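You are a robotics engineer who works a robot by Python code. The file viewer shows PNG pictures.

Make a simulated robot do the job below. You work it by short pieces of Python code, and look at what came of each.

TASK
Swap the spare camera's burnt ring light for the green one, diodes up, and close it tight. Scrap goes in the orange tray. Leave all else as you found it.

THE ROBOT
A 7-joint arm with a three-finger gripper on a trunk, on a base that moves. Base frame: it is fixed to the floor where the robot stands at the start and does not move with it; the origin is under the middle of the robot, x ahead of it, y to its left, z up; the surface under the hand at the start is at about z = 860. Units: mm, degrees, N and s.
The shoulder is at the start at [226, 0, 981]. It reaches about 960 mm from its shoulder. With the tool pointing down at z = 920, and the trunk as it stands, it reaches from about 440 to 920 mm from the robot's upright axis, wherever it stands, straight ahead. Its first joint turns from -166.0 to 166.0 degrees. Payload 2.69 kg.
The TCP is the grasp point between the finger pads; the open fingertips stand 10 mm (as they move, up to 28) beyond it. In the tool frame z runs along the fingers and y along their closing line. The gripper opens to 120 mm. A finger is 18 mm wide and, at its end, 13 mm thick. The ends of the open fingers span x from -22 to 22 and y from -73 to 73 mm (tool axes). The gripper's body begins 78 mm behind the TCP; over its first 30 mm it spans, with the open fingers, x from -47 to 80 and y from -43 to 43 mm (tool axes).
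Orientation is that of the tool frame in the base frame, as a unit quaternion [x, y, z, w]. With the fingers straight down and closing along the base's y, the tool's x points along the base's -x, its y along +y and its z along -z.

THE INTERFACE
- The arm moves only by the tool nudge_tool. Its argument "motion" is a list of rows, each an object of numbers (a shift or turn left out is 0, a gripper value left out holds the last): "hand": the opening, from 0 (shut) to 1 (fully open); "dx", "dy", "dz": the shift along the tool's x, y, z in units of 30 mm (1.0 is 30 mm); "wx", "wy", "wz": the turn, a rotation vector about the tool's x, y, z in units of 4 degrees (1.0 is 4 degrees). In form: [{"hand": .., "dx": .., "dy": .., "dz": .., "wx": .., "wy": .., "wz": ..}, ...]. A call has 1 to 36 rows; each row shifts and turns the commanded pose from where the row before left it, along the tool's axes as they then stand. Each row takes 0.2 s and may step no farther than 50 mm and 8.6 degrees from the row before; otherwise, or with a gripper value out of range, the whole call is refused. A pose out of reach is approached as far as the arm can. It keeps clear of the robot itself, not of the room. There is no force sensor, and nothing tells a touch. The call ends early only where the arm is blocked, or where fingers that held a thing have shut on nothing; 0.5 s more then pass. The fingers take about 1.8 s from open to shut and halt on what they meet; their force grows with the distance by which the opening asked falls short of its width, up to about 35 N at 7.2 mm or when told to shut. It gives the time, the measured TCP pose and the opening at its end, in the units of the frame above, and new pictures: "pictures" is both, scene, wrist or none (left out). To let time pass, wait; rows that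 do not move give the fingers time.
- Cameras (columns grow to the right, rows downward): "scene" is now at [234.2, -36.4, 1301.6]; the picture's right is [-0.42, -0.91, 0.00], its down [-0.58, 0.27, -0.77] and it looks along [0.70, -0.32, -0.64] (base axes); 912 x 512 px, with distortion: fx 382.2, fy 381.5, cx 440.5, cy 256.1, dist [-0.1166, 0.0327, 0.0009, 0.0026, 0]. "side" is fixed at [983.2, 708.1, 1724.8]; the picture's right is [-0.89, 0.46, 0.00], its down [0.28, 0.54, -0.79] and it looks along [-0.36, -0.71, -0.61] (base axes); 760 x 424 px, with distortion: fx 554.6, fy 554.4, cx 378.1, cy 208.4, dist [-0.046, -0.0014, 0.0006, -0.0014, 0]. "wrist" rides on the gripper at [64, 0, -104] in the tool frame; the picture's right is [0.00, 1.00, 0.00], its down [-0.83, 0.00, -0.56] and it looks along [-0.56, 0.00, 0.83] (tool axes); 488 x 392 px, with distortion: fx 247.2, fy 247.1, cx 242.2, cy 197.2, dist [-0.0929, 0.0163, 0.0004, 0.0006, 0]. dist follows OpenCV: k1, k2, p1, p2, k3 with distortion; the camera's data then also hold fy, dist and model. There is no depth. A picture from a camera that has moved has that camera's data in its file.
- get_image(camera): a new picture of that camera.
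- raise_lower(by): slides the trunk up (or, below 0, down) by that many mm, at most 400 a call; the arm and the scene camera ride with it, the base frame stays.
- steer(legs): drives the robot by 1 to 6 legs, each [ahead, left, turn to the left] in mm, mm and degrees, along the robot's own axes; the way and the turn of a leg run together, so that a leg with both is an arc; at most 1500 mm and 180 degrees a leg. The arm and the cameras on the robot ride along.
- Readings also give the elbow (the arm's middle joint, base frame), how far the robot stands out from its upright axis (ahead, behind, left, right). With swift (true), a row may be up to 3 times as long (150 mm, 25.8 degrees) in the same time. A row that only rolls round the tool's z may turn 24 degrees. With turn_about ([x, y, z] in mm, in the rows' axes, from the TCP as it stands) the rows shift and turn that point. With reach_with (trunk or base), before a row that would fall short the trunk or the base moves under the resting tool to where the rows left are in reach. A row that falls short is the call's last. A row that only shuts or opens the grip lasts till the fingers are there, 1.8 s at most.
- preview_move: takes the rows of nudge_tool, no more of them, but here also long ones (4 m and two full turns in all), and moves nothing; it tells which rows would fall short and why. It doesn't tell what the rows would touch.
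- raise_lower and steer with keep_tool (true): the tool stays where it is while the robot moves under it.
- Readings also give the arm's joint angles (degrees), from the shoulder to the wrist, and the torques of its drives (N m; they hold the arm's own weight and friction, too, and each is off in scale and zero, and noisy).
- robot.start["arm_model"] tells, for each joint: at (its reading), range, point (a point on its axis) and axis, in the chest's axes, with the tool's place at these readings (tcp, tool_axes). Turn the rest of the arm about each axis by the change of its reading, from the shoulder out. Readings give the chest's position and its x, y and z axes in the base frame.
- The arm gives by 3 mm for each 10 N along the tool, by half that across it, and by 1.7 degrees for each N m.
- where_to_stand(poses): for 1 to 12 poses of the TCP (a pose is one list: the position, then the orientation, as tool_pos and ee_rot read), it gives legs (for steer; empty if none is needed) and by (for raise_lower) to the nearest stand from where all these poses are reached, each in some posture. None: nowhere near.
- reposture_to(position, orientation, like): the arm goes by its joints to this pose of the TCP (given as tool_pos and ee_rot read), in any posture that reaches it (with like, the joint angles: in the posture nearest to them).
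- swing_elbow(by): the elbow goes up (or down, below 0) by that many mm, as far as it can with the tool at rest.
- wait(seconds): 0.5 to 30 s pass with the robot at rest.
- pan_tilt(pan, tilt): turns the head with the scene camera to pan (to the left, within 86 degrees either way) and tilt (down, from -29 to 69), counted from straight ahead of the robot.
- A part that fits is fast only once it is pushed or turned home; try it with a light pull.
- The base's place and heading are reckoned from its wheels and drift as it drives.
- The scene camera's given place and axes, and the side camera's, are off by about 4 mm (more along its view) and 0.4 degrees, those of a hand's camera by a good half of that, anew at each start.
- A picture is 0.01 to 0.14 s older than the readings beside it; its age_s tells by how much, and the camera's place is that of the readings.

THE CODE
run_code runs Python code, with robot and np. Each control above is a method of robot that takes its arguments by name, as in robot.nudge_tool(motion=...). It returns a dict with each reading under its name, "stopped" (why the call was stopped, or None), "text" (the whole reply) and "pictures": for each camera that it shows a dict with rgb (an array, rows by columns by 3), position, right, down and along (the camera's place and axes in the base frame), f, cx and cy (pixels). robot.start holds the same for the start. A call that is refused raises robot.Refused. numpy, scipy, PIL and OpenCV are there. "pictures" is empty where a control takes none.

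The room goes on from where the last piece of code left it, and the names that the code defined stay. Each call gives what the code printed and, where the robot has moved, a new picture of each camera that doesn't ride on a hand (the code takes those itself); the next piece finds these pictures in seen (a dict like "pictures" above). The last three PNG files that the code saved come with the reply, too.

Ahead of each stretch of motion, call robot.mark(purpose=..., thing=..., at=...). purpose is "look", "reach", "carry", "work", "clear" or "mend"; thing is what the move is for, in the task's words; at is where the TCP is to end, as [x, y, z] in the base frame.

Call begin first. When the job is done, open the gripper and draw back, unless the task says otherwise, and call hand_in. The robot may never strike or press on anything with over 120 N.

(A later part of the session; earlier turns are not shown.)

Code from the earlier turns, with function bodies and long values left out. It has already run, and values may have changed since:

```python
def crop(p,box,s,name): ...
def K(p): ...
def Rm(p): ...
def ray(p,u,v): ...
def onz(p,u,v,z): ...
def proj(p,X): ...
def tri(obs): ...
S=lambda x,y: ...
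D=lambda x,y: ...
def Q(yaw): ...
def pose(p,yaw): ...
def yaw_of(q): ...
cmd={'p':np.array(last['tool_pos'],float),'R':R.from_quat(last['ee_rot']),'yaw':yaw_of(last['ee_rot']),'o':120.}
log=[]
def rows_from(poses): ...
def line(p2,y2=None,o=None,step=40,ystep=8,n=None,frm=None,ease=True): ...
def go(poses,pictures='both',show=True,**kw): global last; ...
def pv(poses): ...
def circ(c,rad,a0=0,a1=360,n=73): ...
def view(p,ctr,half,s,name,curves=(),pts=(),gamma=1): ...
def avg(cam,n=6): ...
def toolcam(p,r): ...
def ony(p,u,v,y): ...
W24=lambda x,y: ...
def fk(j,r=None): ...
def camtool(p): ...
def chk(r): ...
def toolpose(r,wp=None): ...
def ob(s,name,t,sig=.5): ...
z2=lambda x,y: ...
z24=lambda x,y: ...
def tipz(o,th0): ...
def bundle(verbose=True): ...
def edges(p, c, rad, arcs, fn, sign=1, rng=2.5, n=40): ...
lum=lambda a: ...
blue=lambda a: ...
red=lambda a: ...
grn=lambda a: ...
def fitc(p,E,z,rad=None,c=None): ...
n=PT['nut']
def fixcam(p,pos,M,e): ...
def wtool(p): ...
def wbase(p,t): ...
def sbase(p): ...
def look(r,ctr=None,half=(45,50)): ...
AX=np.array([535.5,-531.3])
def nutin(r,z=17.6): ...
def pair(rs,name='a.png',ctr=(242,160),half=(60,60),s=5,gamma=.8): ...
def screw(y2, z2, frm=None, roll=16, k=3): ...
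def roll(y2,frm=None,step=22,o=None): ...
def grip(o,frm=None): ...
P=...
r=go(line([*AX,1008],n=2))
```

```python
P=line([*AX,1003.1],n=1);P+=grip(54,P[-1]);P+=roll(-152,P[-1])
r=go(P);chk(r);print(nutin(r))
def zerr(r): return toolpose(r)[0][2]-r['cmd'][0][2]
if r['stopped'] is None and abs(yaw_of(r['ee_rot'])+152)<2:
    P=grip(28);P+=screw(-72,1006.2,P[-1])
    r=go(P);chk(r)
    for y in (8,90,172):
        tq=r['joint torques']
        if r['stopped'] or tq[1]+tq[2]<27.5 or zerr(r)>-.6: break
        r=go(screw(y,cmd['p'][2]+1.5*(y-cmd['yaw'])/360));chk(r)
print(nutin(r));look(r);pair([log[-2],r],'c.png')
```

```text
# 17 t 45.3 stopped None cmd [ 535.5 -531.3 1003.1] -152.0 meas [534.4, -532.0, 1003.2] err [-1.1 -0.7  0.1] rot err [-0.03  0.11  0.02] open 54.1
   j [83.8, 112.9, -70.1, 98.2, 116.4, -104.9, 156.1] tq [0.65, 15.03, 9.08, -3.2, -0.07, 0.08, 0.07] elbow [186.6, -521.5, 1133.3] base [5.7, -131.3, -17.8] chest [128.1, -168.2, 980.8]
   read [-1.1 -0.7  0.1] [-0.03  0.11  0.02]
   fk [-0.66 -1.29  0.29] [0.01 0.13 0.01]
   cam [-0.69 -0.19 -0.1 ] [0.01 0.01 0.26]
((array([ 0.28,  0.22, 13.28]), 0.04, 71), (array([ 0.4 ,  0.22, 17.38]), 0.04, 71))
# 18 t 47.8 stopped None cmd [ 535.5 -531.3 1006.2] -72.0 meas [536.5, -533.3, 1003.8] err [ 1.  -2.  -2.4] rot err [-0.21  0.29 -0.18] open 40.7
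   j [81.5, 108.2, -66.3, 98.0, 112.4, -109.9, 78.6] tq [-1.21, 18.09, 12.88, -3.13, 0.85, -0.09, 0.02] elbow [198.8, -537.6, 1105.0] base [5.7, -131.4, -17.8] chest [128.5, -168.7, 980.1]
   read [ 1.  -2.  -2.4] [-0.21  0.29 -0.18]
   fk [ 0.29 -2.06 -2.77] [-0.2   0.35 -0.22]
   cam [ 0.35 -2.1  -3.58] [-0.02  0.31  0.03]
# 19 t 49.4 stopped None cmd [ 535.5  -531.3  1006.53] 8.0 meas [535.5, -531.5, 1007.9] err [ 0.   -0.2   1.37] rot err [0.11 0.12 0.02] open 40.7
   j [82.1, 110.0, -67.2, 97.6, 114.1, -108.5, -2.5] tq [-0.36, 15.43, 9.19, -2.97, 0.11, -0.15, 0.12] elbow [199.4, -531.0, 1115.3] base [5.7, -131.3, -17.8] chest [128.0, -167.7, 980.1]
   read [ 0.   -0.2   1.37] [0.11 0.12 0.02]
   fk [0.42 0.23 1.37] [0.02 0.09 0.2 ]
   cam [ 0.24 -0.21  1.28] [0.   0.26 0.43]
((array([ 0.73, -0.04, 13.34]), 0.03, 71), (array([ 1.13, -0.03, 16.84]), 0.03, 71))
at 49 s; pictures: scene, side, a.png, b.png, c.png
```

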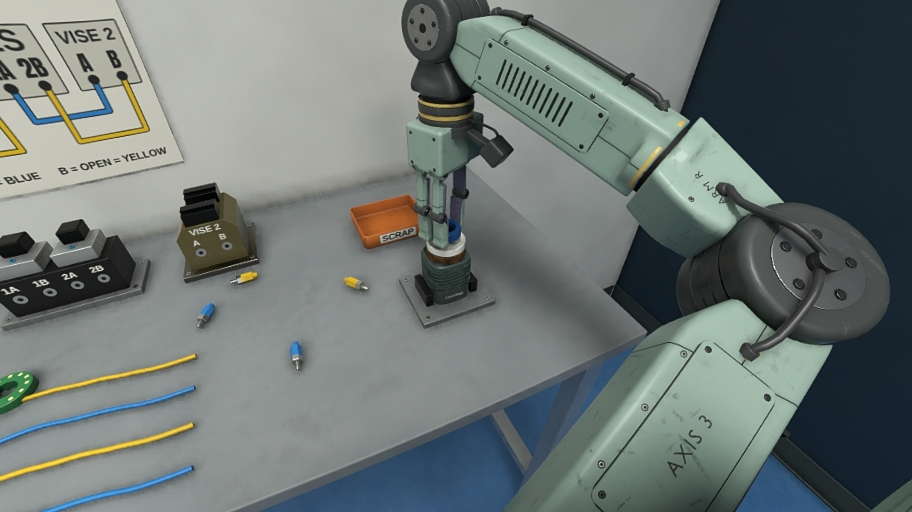

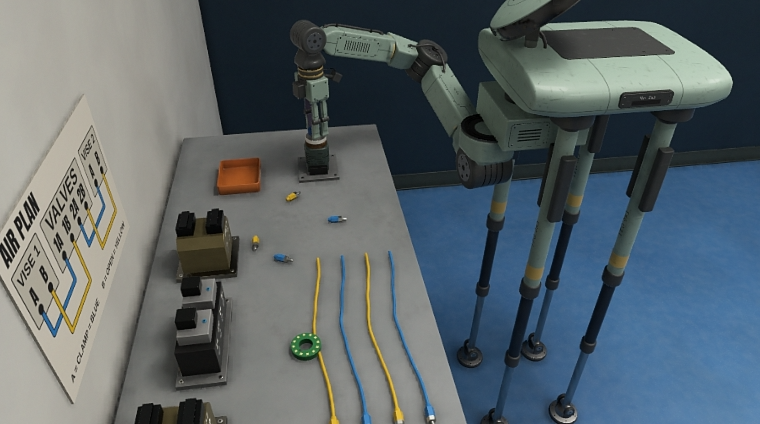

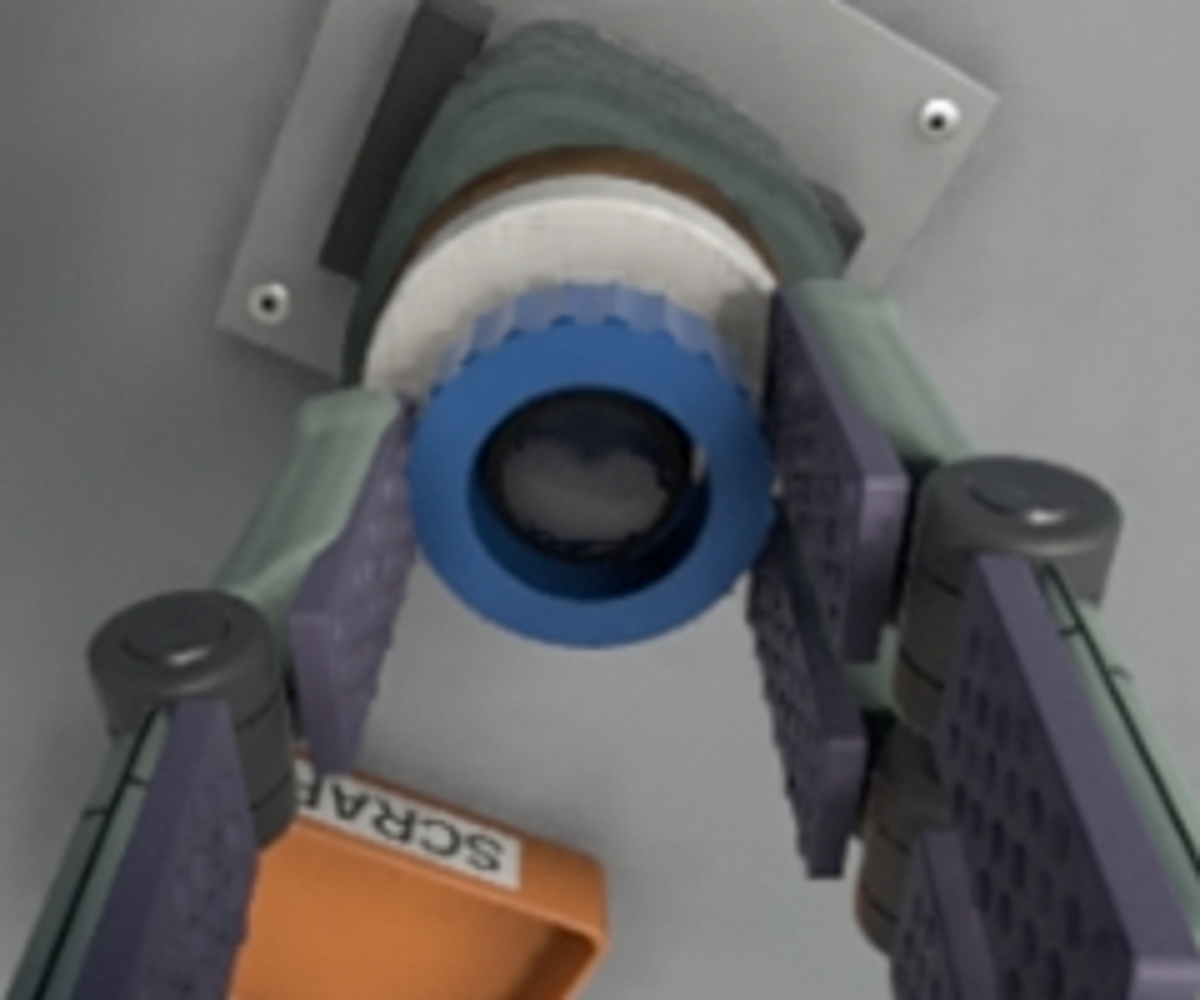

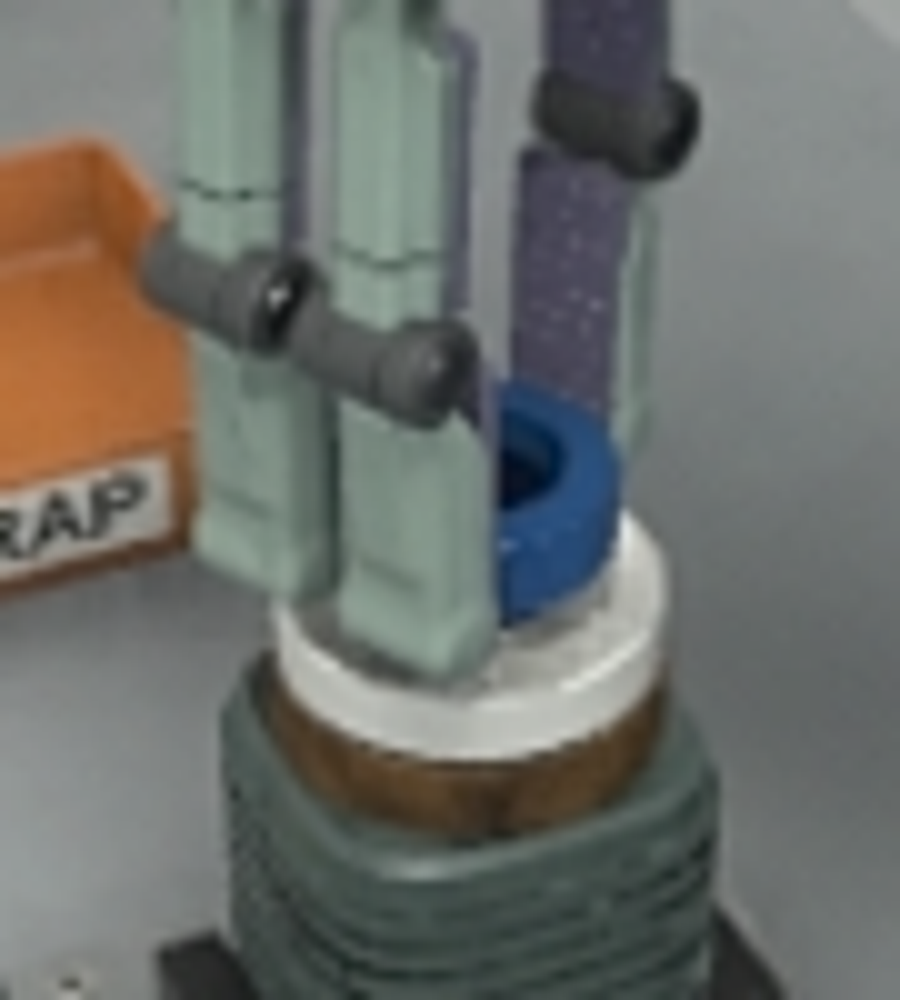

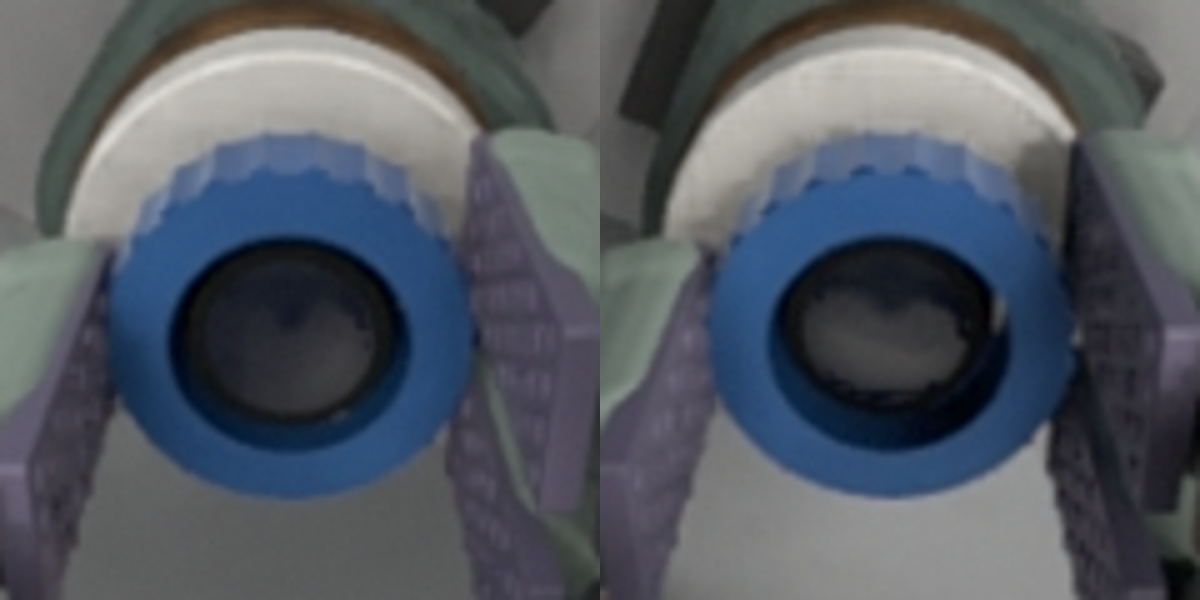

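```python
NUT=np.array([420.,-650.])
robot.mark(purpose='carry',thing='blue lock nut, set aside on the table',at=[*NUT,889])
def wp(L): return [(np.array(a[:3],float),float(a[3]),(a[4] if len(a)>4 else None)) for a in L]
P=wp([(*AX,1011,8),(*AX,1019,8),(533,-534,1030,8),(512,-556,1034,6),(480,-588,1028,3),(452,-617,1005,0),(433,-637,968,-2),(422,-648,928,-4),(*NUT,903,-4),(*NUT,893,-4)])
pv(P);r=go(P);chk(r);print(nutin(r));look(r)
s2=sbase(avg('scene',4));V=view(s2,n-[0,0,15],32,15,'c.png',gamma=.7)
```

```text
every row is in reach
# 20 t 51.7 stopped None cmd [ 420. -650.  893.] -4.0 meas [419.5, -649.5, 893.8] err [-0.5  0.5  0.8] rot err [ 0.02  0.46 -0.13] open 40.7
   j [100.2, 101.8, -77.9, 100.4, 103.8, -99.8, -11.0] tq [-0.41, 17.38, 10.46, -2.3, 0.09, -0.2, 0.07] elbow [88.8, -524.5, 1062.9] base [5.7, -131.3, -17.8] chest [127.6, -167.8, 980.9]
   read [-0.5  0.5  0.8] [ 0.02  0.46 -0.13]
   fk [-0.74 -0.53  1.02] [-0.07  0.34 -0.25]
   cam [ 0.15 -0.95 -0.41] [-0.03  0.55  0.06]
((array([ 0.7 ,  0.03, 13.35]), 0.07, 71), (array([ 1.14,  0.04, 16.76]), 0.07, 71))
at 52 s; pictures: scene, side, a.png, b.png, c.png
```

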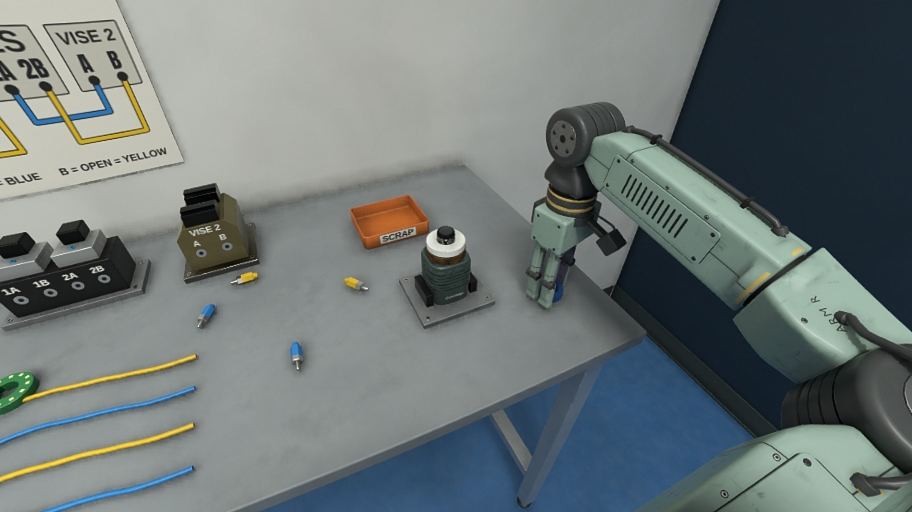

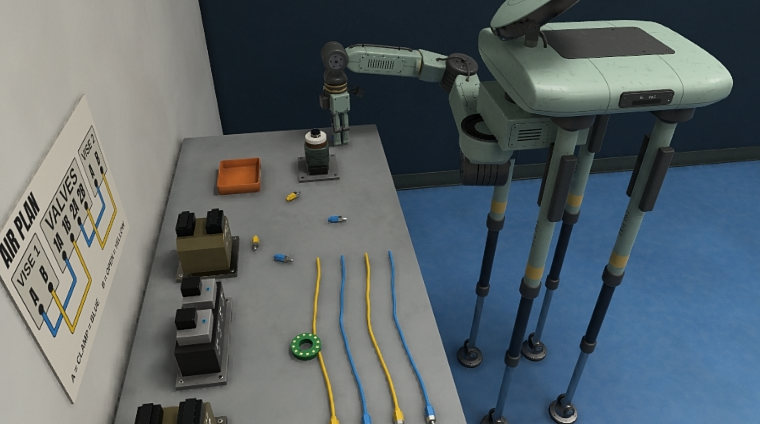

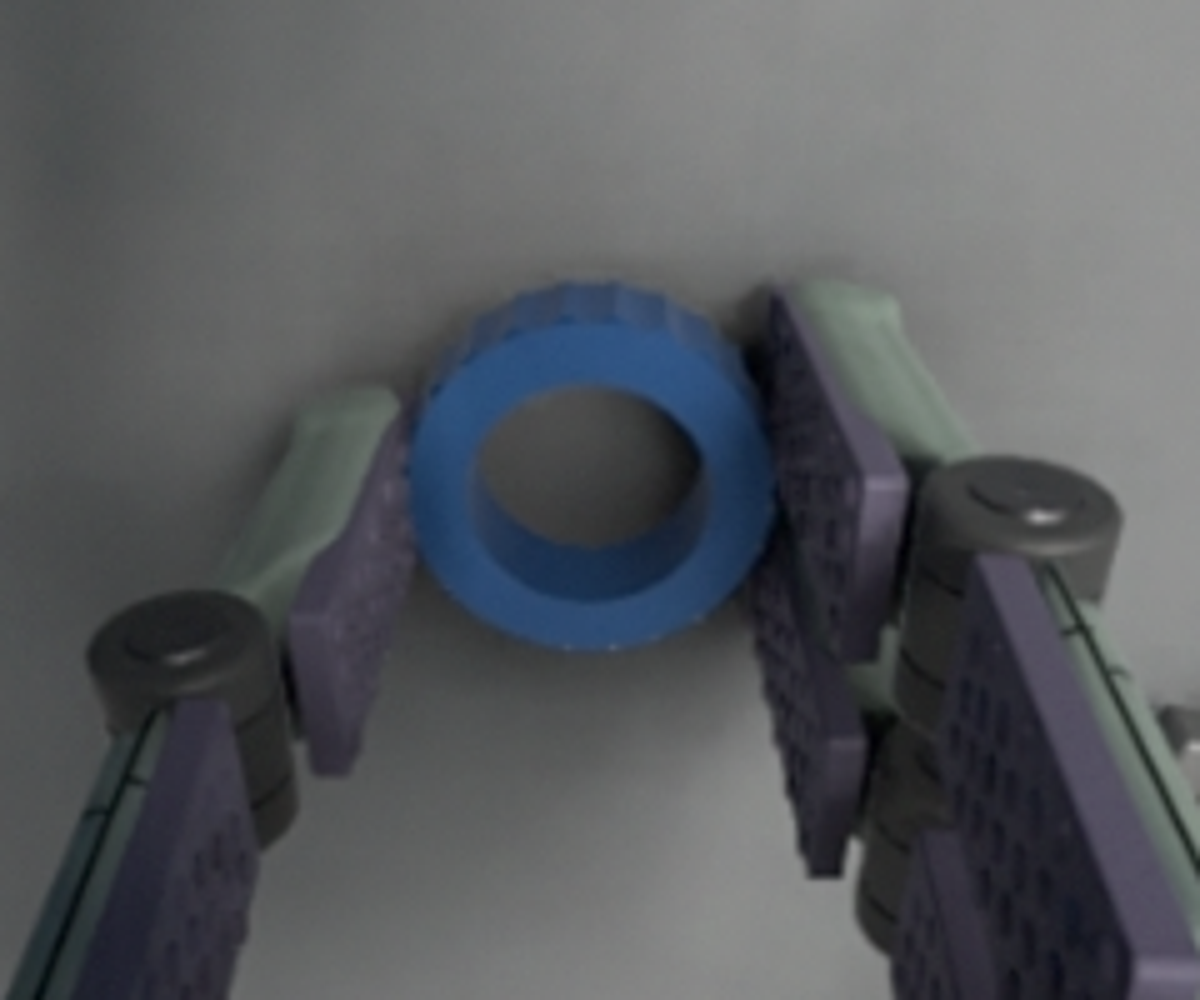

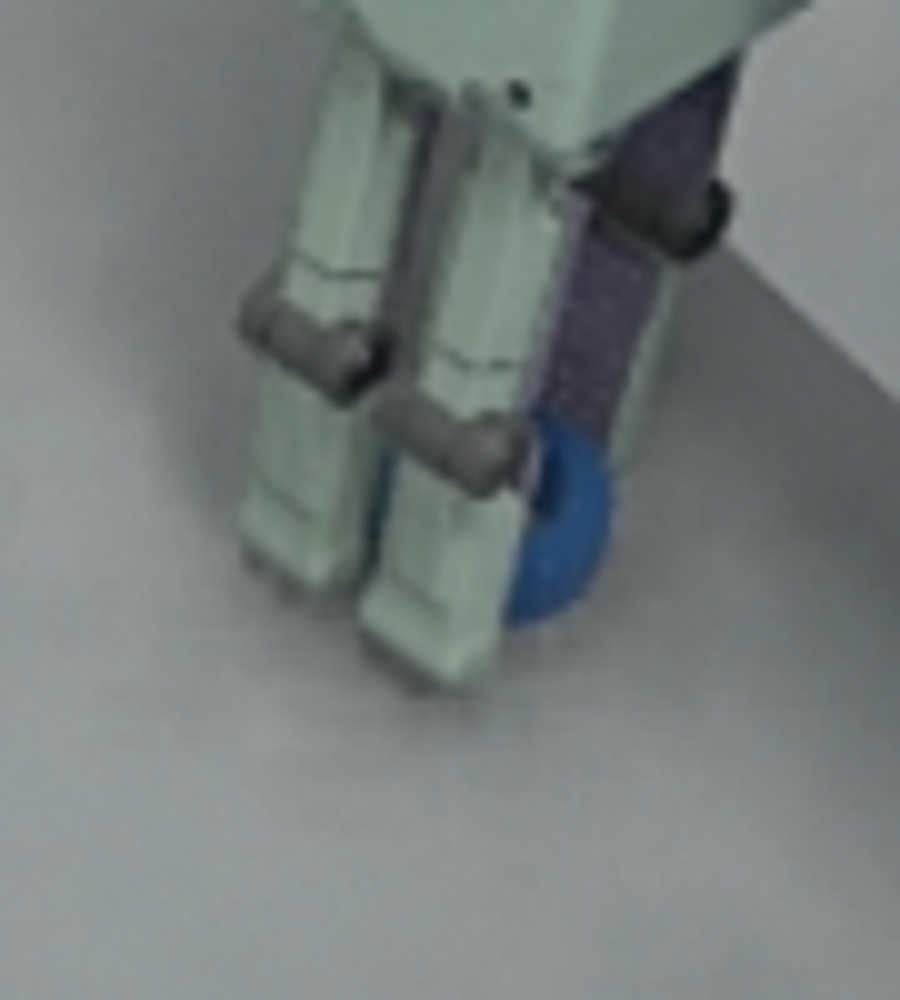

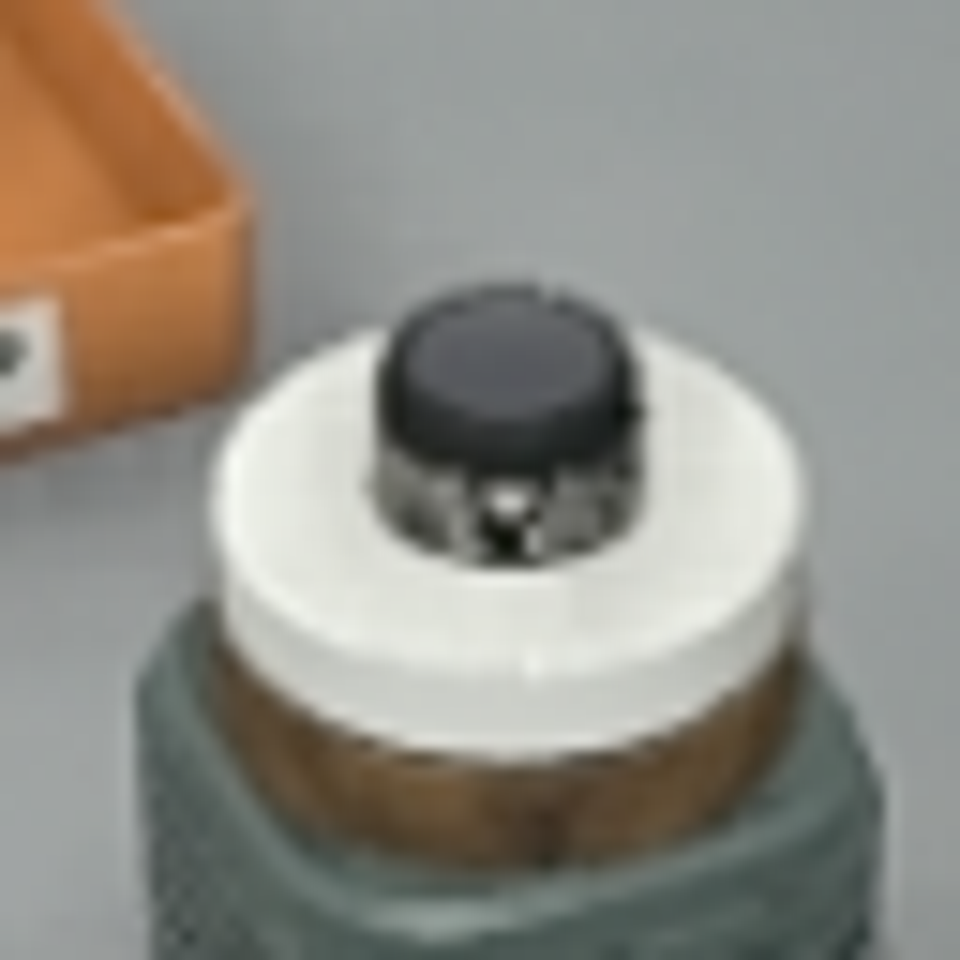

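```python
r=go(line([*NUT,888.5],n=2));chk(r);print(nutin(r));pair([log[-2],r],'c.png')
```

```text
# 21 t 52.6 stopped None cmd [ 420.  -650.   888.5] -4.0 meas [418.4, -649.7, 889.4] err [-1.6  0.3  0.9] rot err [ 0.02  0.46 -0.13] open 40.7
   j [100.4, 101.4, -78.1, 100.9, 103.4, -99.6, -10.8] tq [-0.55, 16.85, 10.71, -2.43, 0.03, -0.15, 0.07] elbow [84.8, -524.0, 1057.9] base [5.7, -131.3, -17.8] chest [127.5, -167.7, 980.9]
   read [-1.6  0.3  0.9] [ 0.02  0.46 -0.13]
   fk [-1.69  0.29  1.46] [-0.11  0.36 -0.27]
   cam [-1.29  0.93 -0.76] [-0.12  0.51  0.02]
((array([ 0.68,  0.04, 13.37]), 0.09, 71), (array([ 1.19,  0.04, 16.63]), 0.1, 71))
at 53 s; pictures: scene, side, c.png
```

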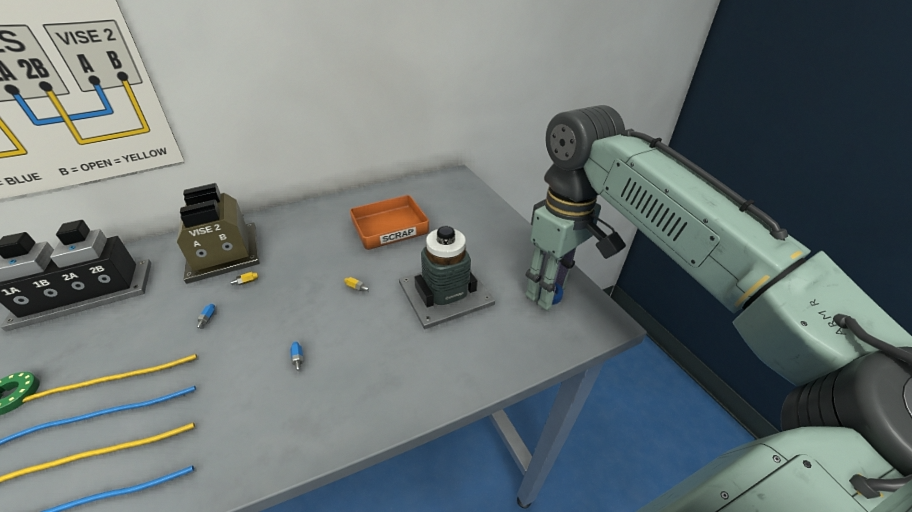

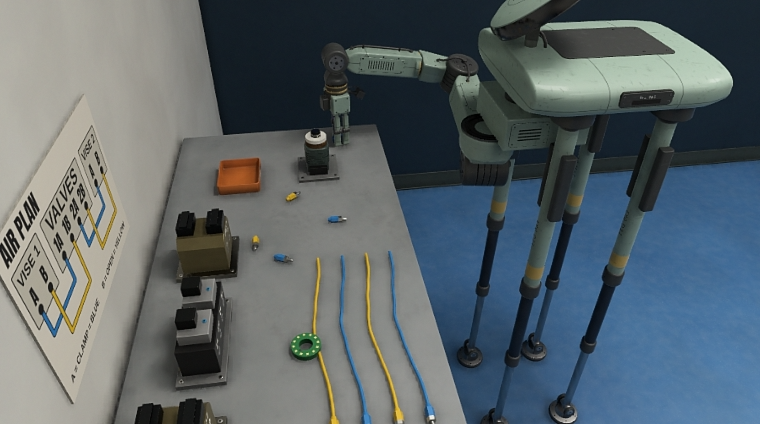

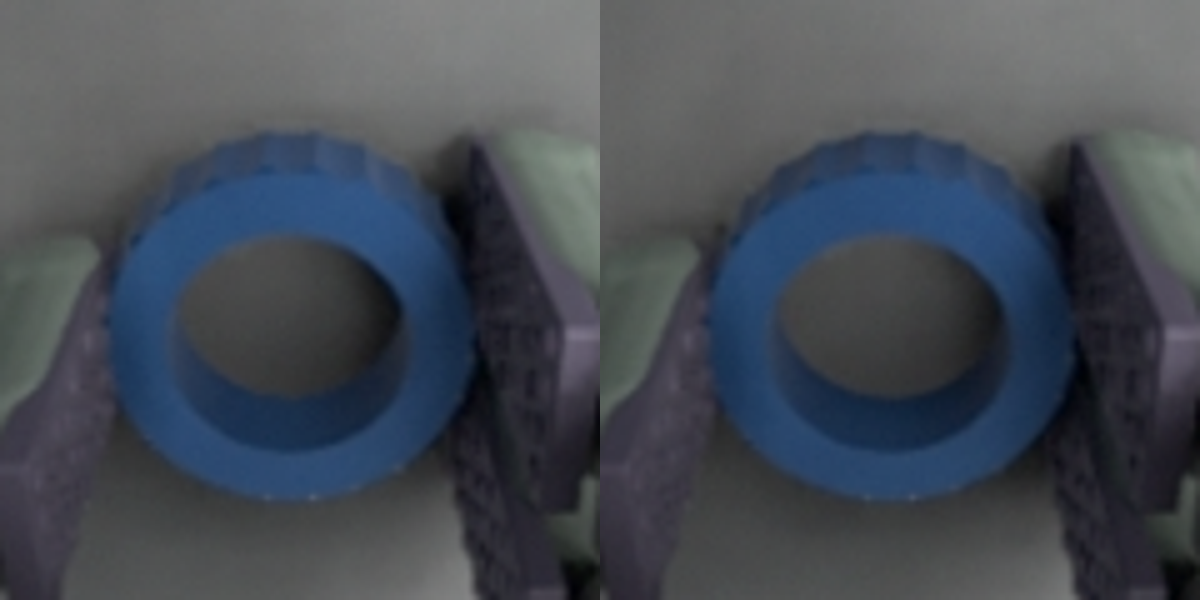

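```python
r=go(line([*NUT,887],n=1));chk(r);print(nutin(r))
tq=r['joint torques']
if tq[1]+tq[2]<26.6:
    robot.mark(purpose='clear',thing='blue lock nut',at=[*NUT,920])
    r=go(grip(56));chk(r);print(nutin(r))
pair([log[-2],r],'c.png')
```

```text
# 22 t 53.2 stopped None cmd [ 420. -650.  887.] -4.0 meas [418.4, -649.5, 889.1] err [-1.6  0.5  2.1] rot err [-0.11  0.23 -0.24] open 40.7
   j [100.5, 101.3, -78.1, 101.1, 103.3, -99.5, -10.8] tq [0.39, 15.71, 9.49, -1.75, 0.08, -0.24, 0.15] elbow [86.7, -525.4, 1058.7] base [5.7, -131.4, -17.8] chest [127.5, -167.7, 980.9]
   read [-1.6  0.5  2.1] [-0.11  0.23 -0.24]
   fk [-1.84  0.64  2.19] [-0.17  0.3  -0.2 ]
   cam [-1.93  0.54  1.97] [-0.22  0.32  0.01]
((array([ 0.73,  0.06, 13.38]), 0.08, 71), (array([ 1.3 ,  0.07, 16.53]), 0.07, 71))
# 23 t 54.0 stopped None cmd [ 420. -650.  887.] -4.0 meas [418.7, -650.0, 887.3] err [-1.3  0.   0.3] rot err [ 0.01  0.23 -0.24] open 56.7
   j [100.6, 101.1, -78.1, 101.1, 103.3, -99.4, -10.8] tq [-0.39, 17.3, 10.16, -2.31, 0.07, -0.13, 0.09] elbow [84.0, -521.9, 1057.3] base [5.7, -131.3, -17.8] chest [127.5, -167.7, 980.8]
   read [-1.3  0.   0.3] [ 0.01  0.23 -0.24]
   fk [-2.08  0.48  0.95] [-0.01  0.11 -0.3 ]
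   cam [-1.3  -0.69  0.77] [-0.08  0.31  0.12]
((array([ 0.06,  0.06, 13.56]), 0.08, 71), (array([ 1.51,  0.08, 14.88]), 0.08, 71))
at 54 s; pictures: scene, side, c.png
```

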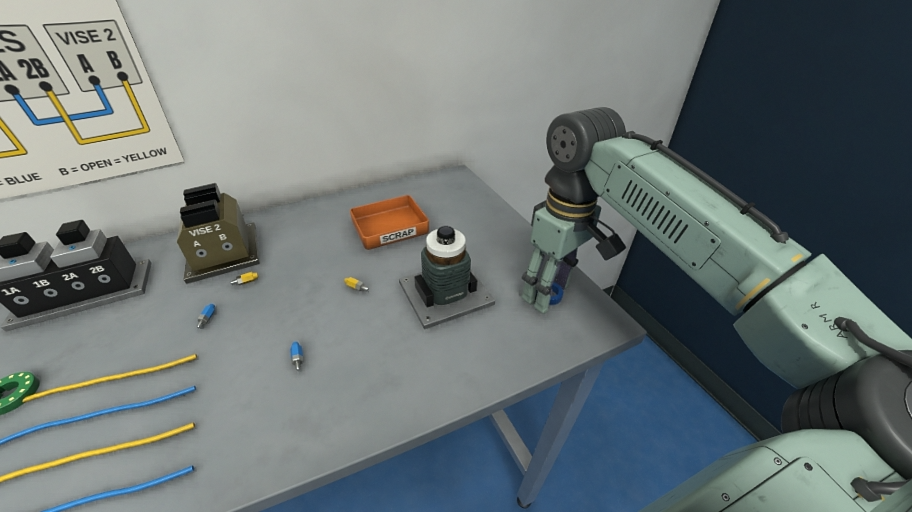

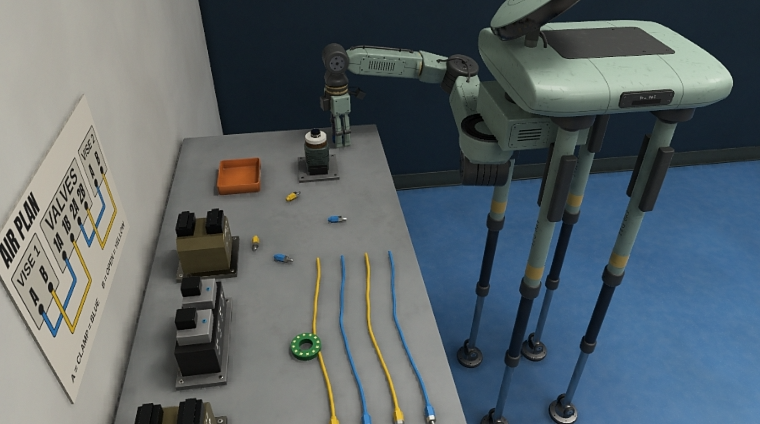

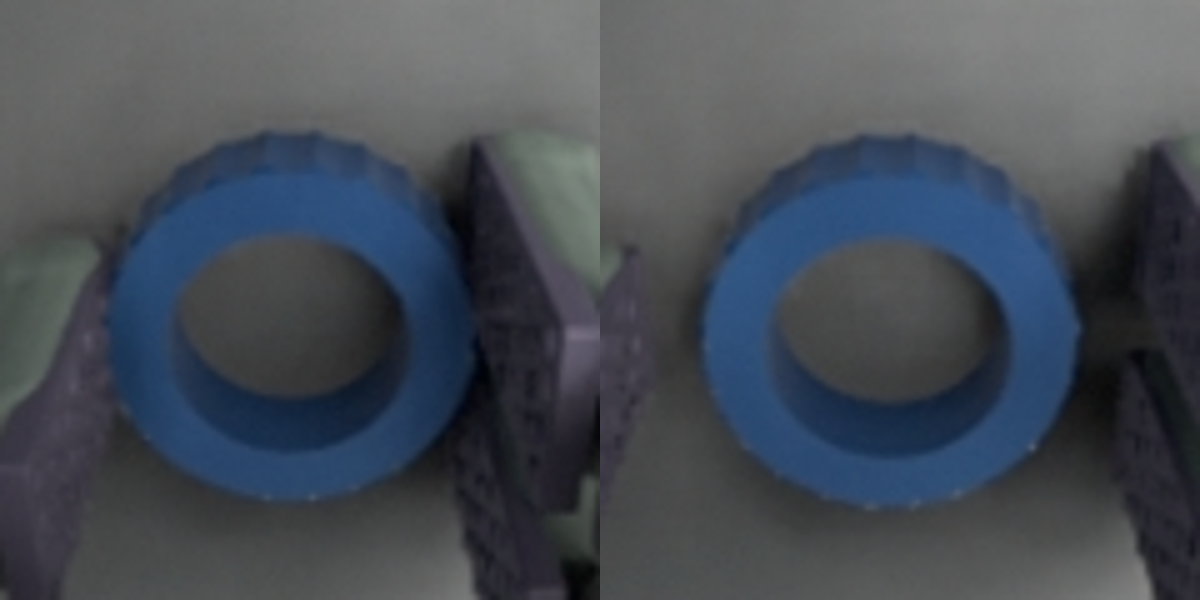

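```python
robot.mark(purpose='reach',thing='white diffuser ring on the spare camera',at=[*AX,987])
P=wp([(*NUT,895,-4),(*NUT,915,-4),(424,-646,955,-10,74),(436,-634,998,-16),(462,-607,1026,-22),(494,-574,1033,-28),(522,-545,1030,-33),(*AX,1022,-35),(*AX,1014,-35)])
pv(P);r=go(P);chk(r);look(r);pair([r],'c.png',half=(45,45),ctr=(240,145),s=11,gamma=.6)
```

```text
every row is in reach
# 24 t 56.3 stopped None cmd [ 535.5 -531.3 1014. ] -35.0 meas [532.8, -530.2, 1013.9] err [-2.7  1.1 -0.1] rot err [ 0.14  0.07 -0.17] open 74.1
   j [83.1, 112.3, -68.3, 97.2, 116.1, -107.1, 39.7] tq [0.1, 15.32, 9.49, -4.11, 0.11, -0.01, 0.05] elbow [194.6, -527.8, 1129.2] base [5.7, -131.3, -17.8] chest [127.5, -167.7, 980.8]
   read [-2.7  1.1 -0.1] [ 0.14  0.07 -0.17]
   fk [-2.13  0.19 -0.14] [ 0.09  0.14 -0.14]
   cam [-1.14  0.38 -2.5 ] [0.21 0.19 0.12]
at 56 s; pictures: scene, side, a.png, b.png, c.png
```

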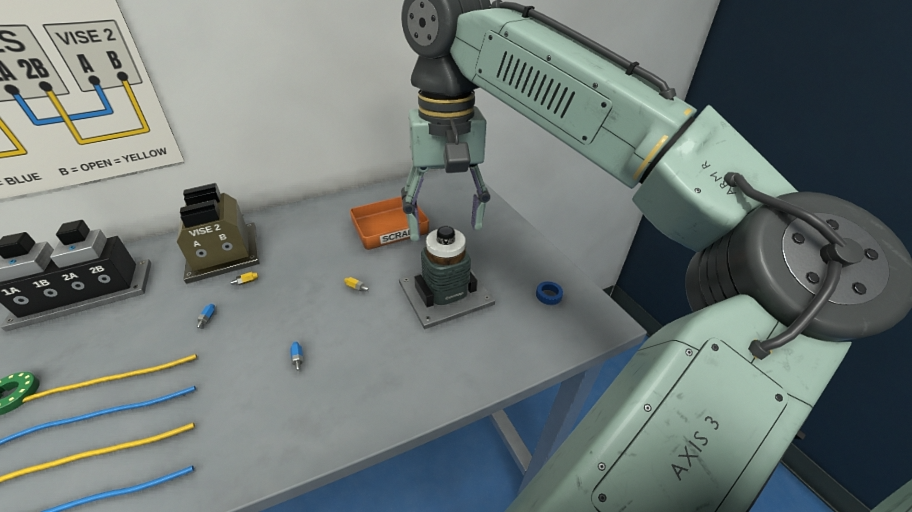

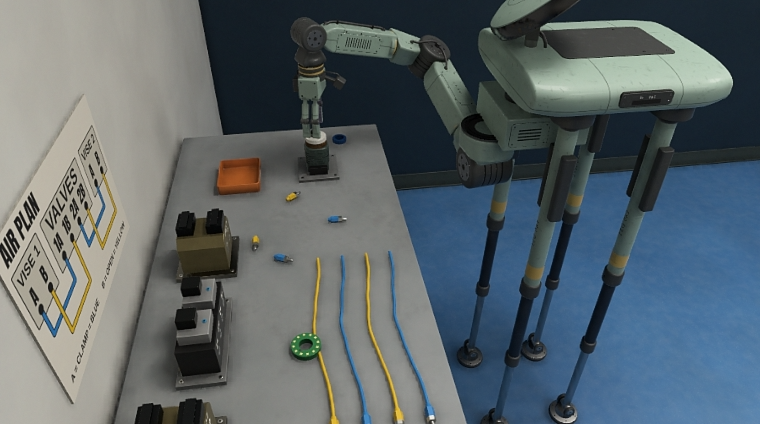

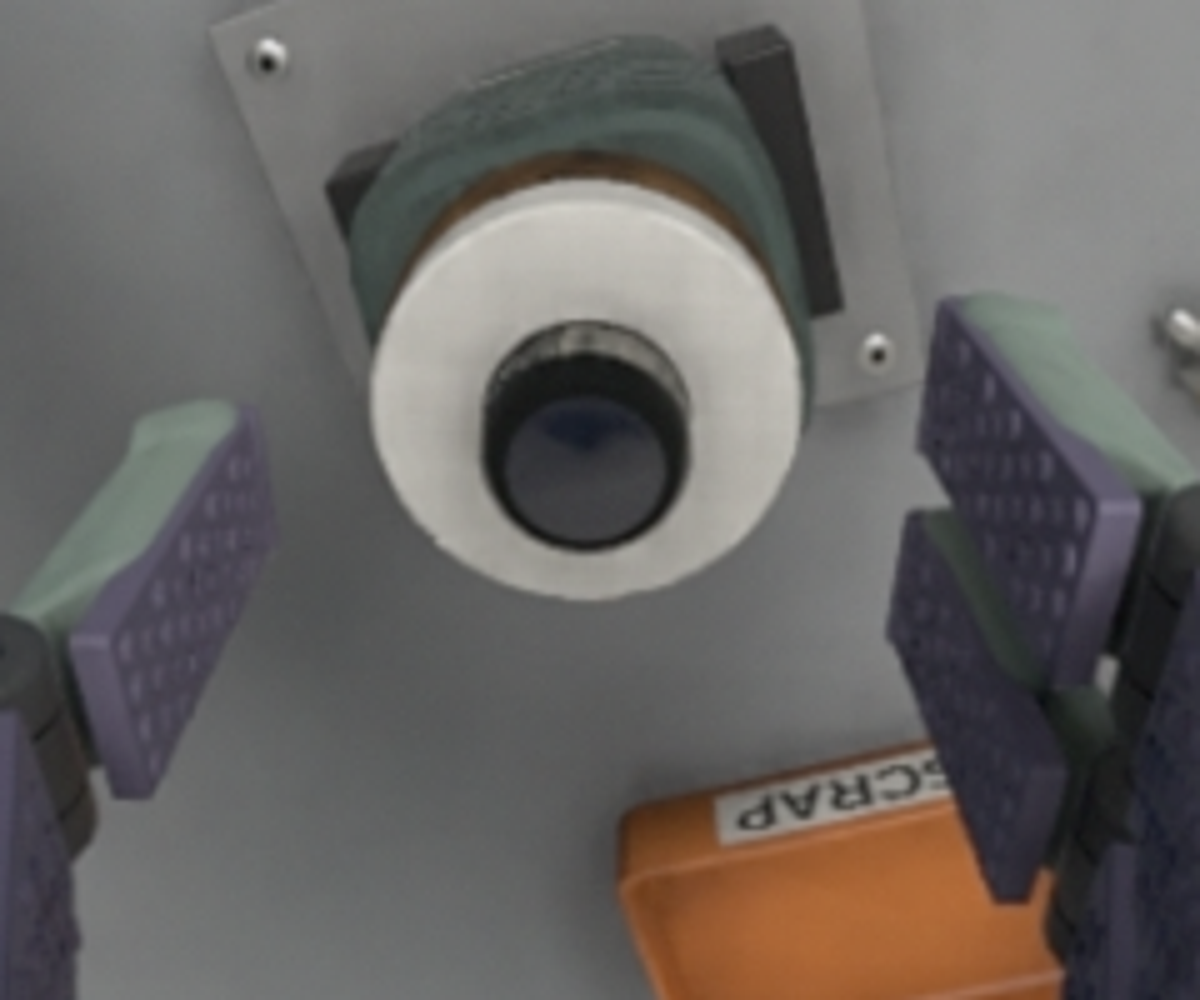

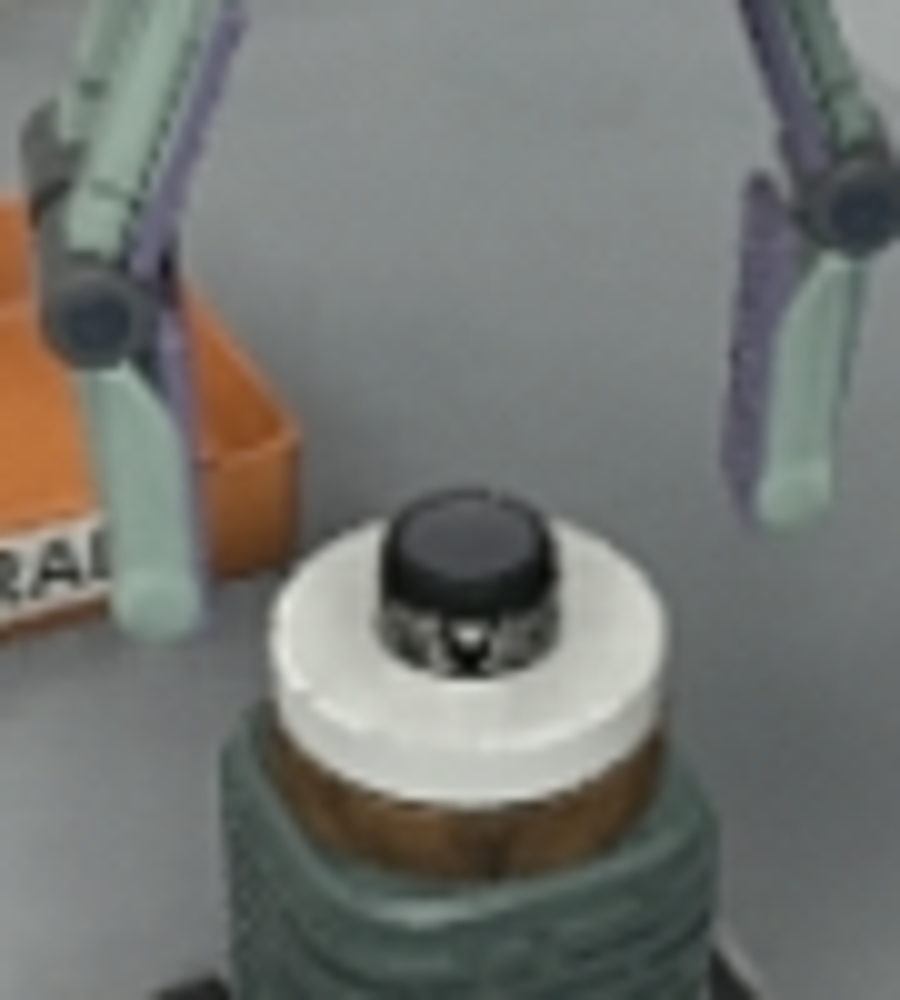

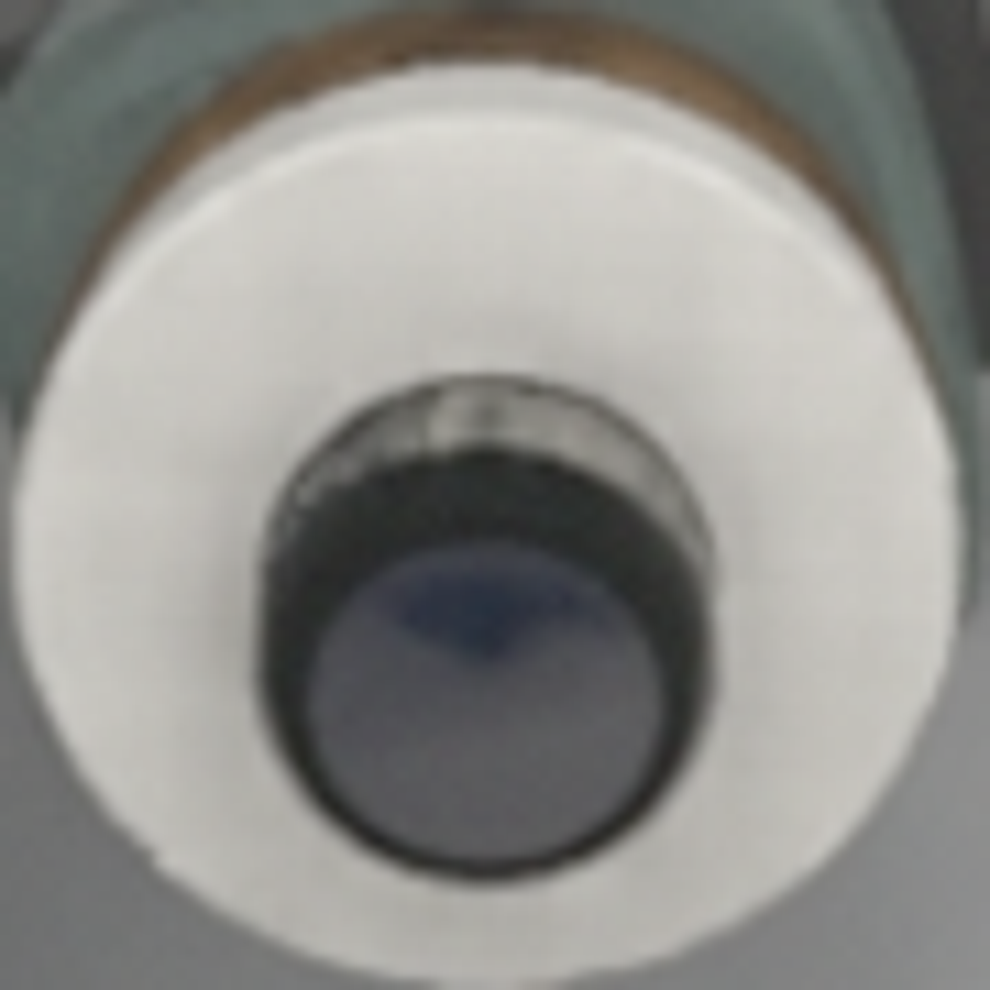

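```python
def ringfit(p,c,rad,arcs,fn,sign,rng=3,it=2):
    c=np.array(c,float)
    for i in range(it):
        x,e,m=fitc(p,edges(p,c,rad,arcs,fn,sign,rng=rng if i==0 else 1.5,n=90),c[2]);c[:2]=x[:2];rad=x[2]
    return x,e,m
t=toolpose(r);p=wbase(r['pictures']['wrist'],t);print(t[0])
print('white top',ringfit(p,[535,-532.3,970],27.5,[(-35-85,-35+85)],lum,-1))
print('white bore',ringfit(p,[535,-532.3,970],13.2,[(145-70,145+70)],lum,1))
print('lens',ringfit(p,[535,-532.3,982],9.8,[(0,355)],blue,-1))
print('barrel top',ringfit(p,[535,-532.3,982],11.5,[(-35-50,-35+50)],lum,1))
r=go(line([AX[0]+.8,AX[1]-.6,987.6],step=12,ease=False));chk(r);look(r)
t=toolpose(r);p=wbase(r['pictures']['wrist'],t);print(t[0])
print('white top',ringfit(p,[535,-532.3,970],27.5,[(-35-85,-35+85)],lum,-1))
print('white bore',ringfit(p,[535,-532.3,970],13.2,[(145-70,145+70)],lum,1))
print('lens',ringfit(p,[535,-532.3,982],9.8,[(0,355)],blue,-1))
```

```text
[ 533.49 -530.79 1013.2 ]
white top (array([ 533.74, -531.66,   27.52]), 0.05, 42)
white bore (array([ 534.22, -531.89,   13.51]), 0.05, 35)
lens (array([ 535.22, -532.7 ,    9.65]), 0.07, 88)
barrel top (array([ 535.04, -532.58,   11.57]), 0.06, 25)
# 25 t 57.3 stopped None cmd [ 536.3 -531.9  987.6] -35.0 meas [535.7, -530.5, 988.0] err [-0.6  1.4  0.4] rot err [0.29 0.15 0.09] open 74.1
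   j [83.7, 110.7, -70.2, 99.8, 114.7, -104.6, 40.2] tq [0.22, 15.66, 9.61, -3.43, 0.05, -0.01, 0.09] elbow [192.0, -531.7, 1119.2] base [5.7, -131.3, -17.8] chest [127.5, -167.7, 981.4]
   read [-0.6  1.4  0.4] [0.29 0.15 0.09]
   fk [-1.41  0.42  1.7 ] [ 0.14  0.01 -0.06]
   cam [-1.85  1.01  0.28] [0.18 0.23 0.22]
[ 535.   -531.03  988.53]
white top (array([ 533.9 , -531.4 ,   27.21]), 0.07, 42)
white bore (array([ 534.17, -531.46,   13.31]), 0.04, 35)
lens (array([ 535.62, -532.58,    9.68]), 0.05, 88)
at 57 s; pictures: scene, side, a.png, b.png
```

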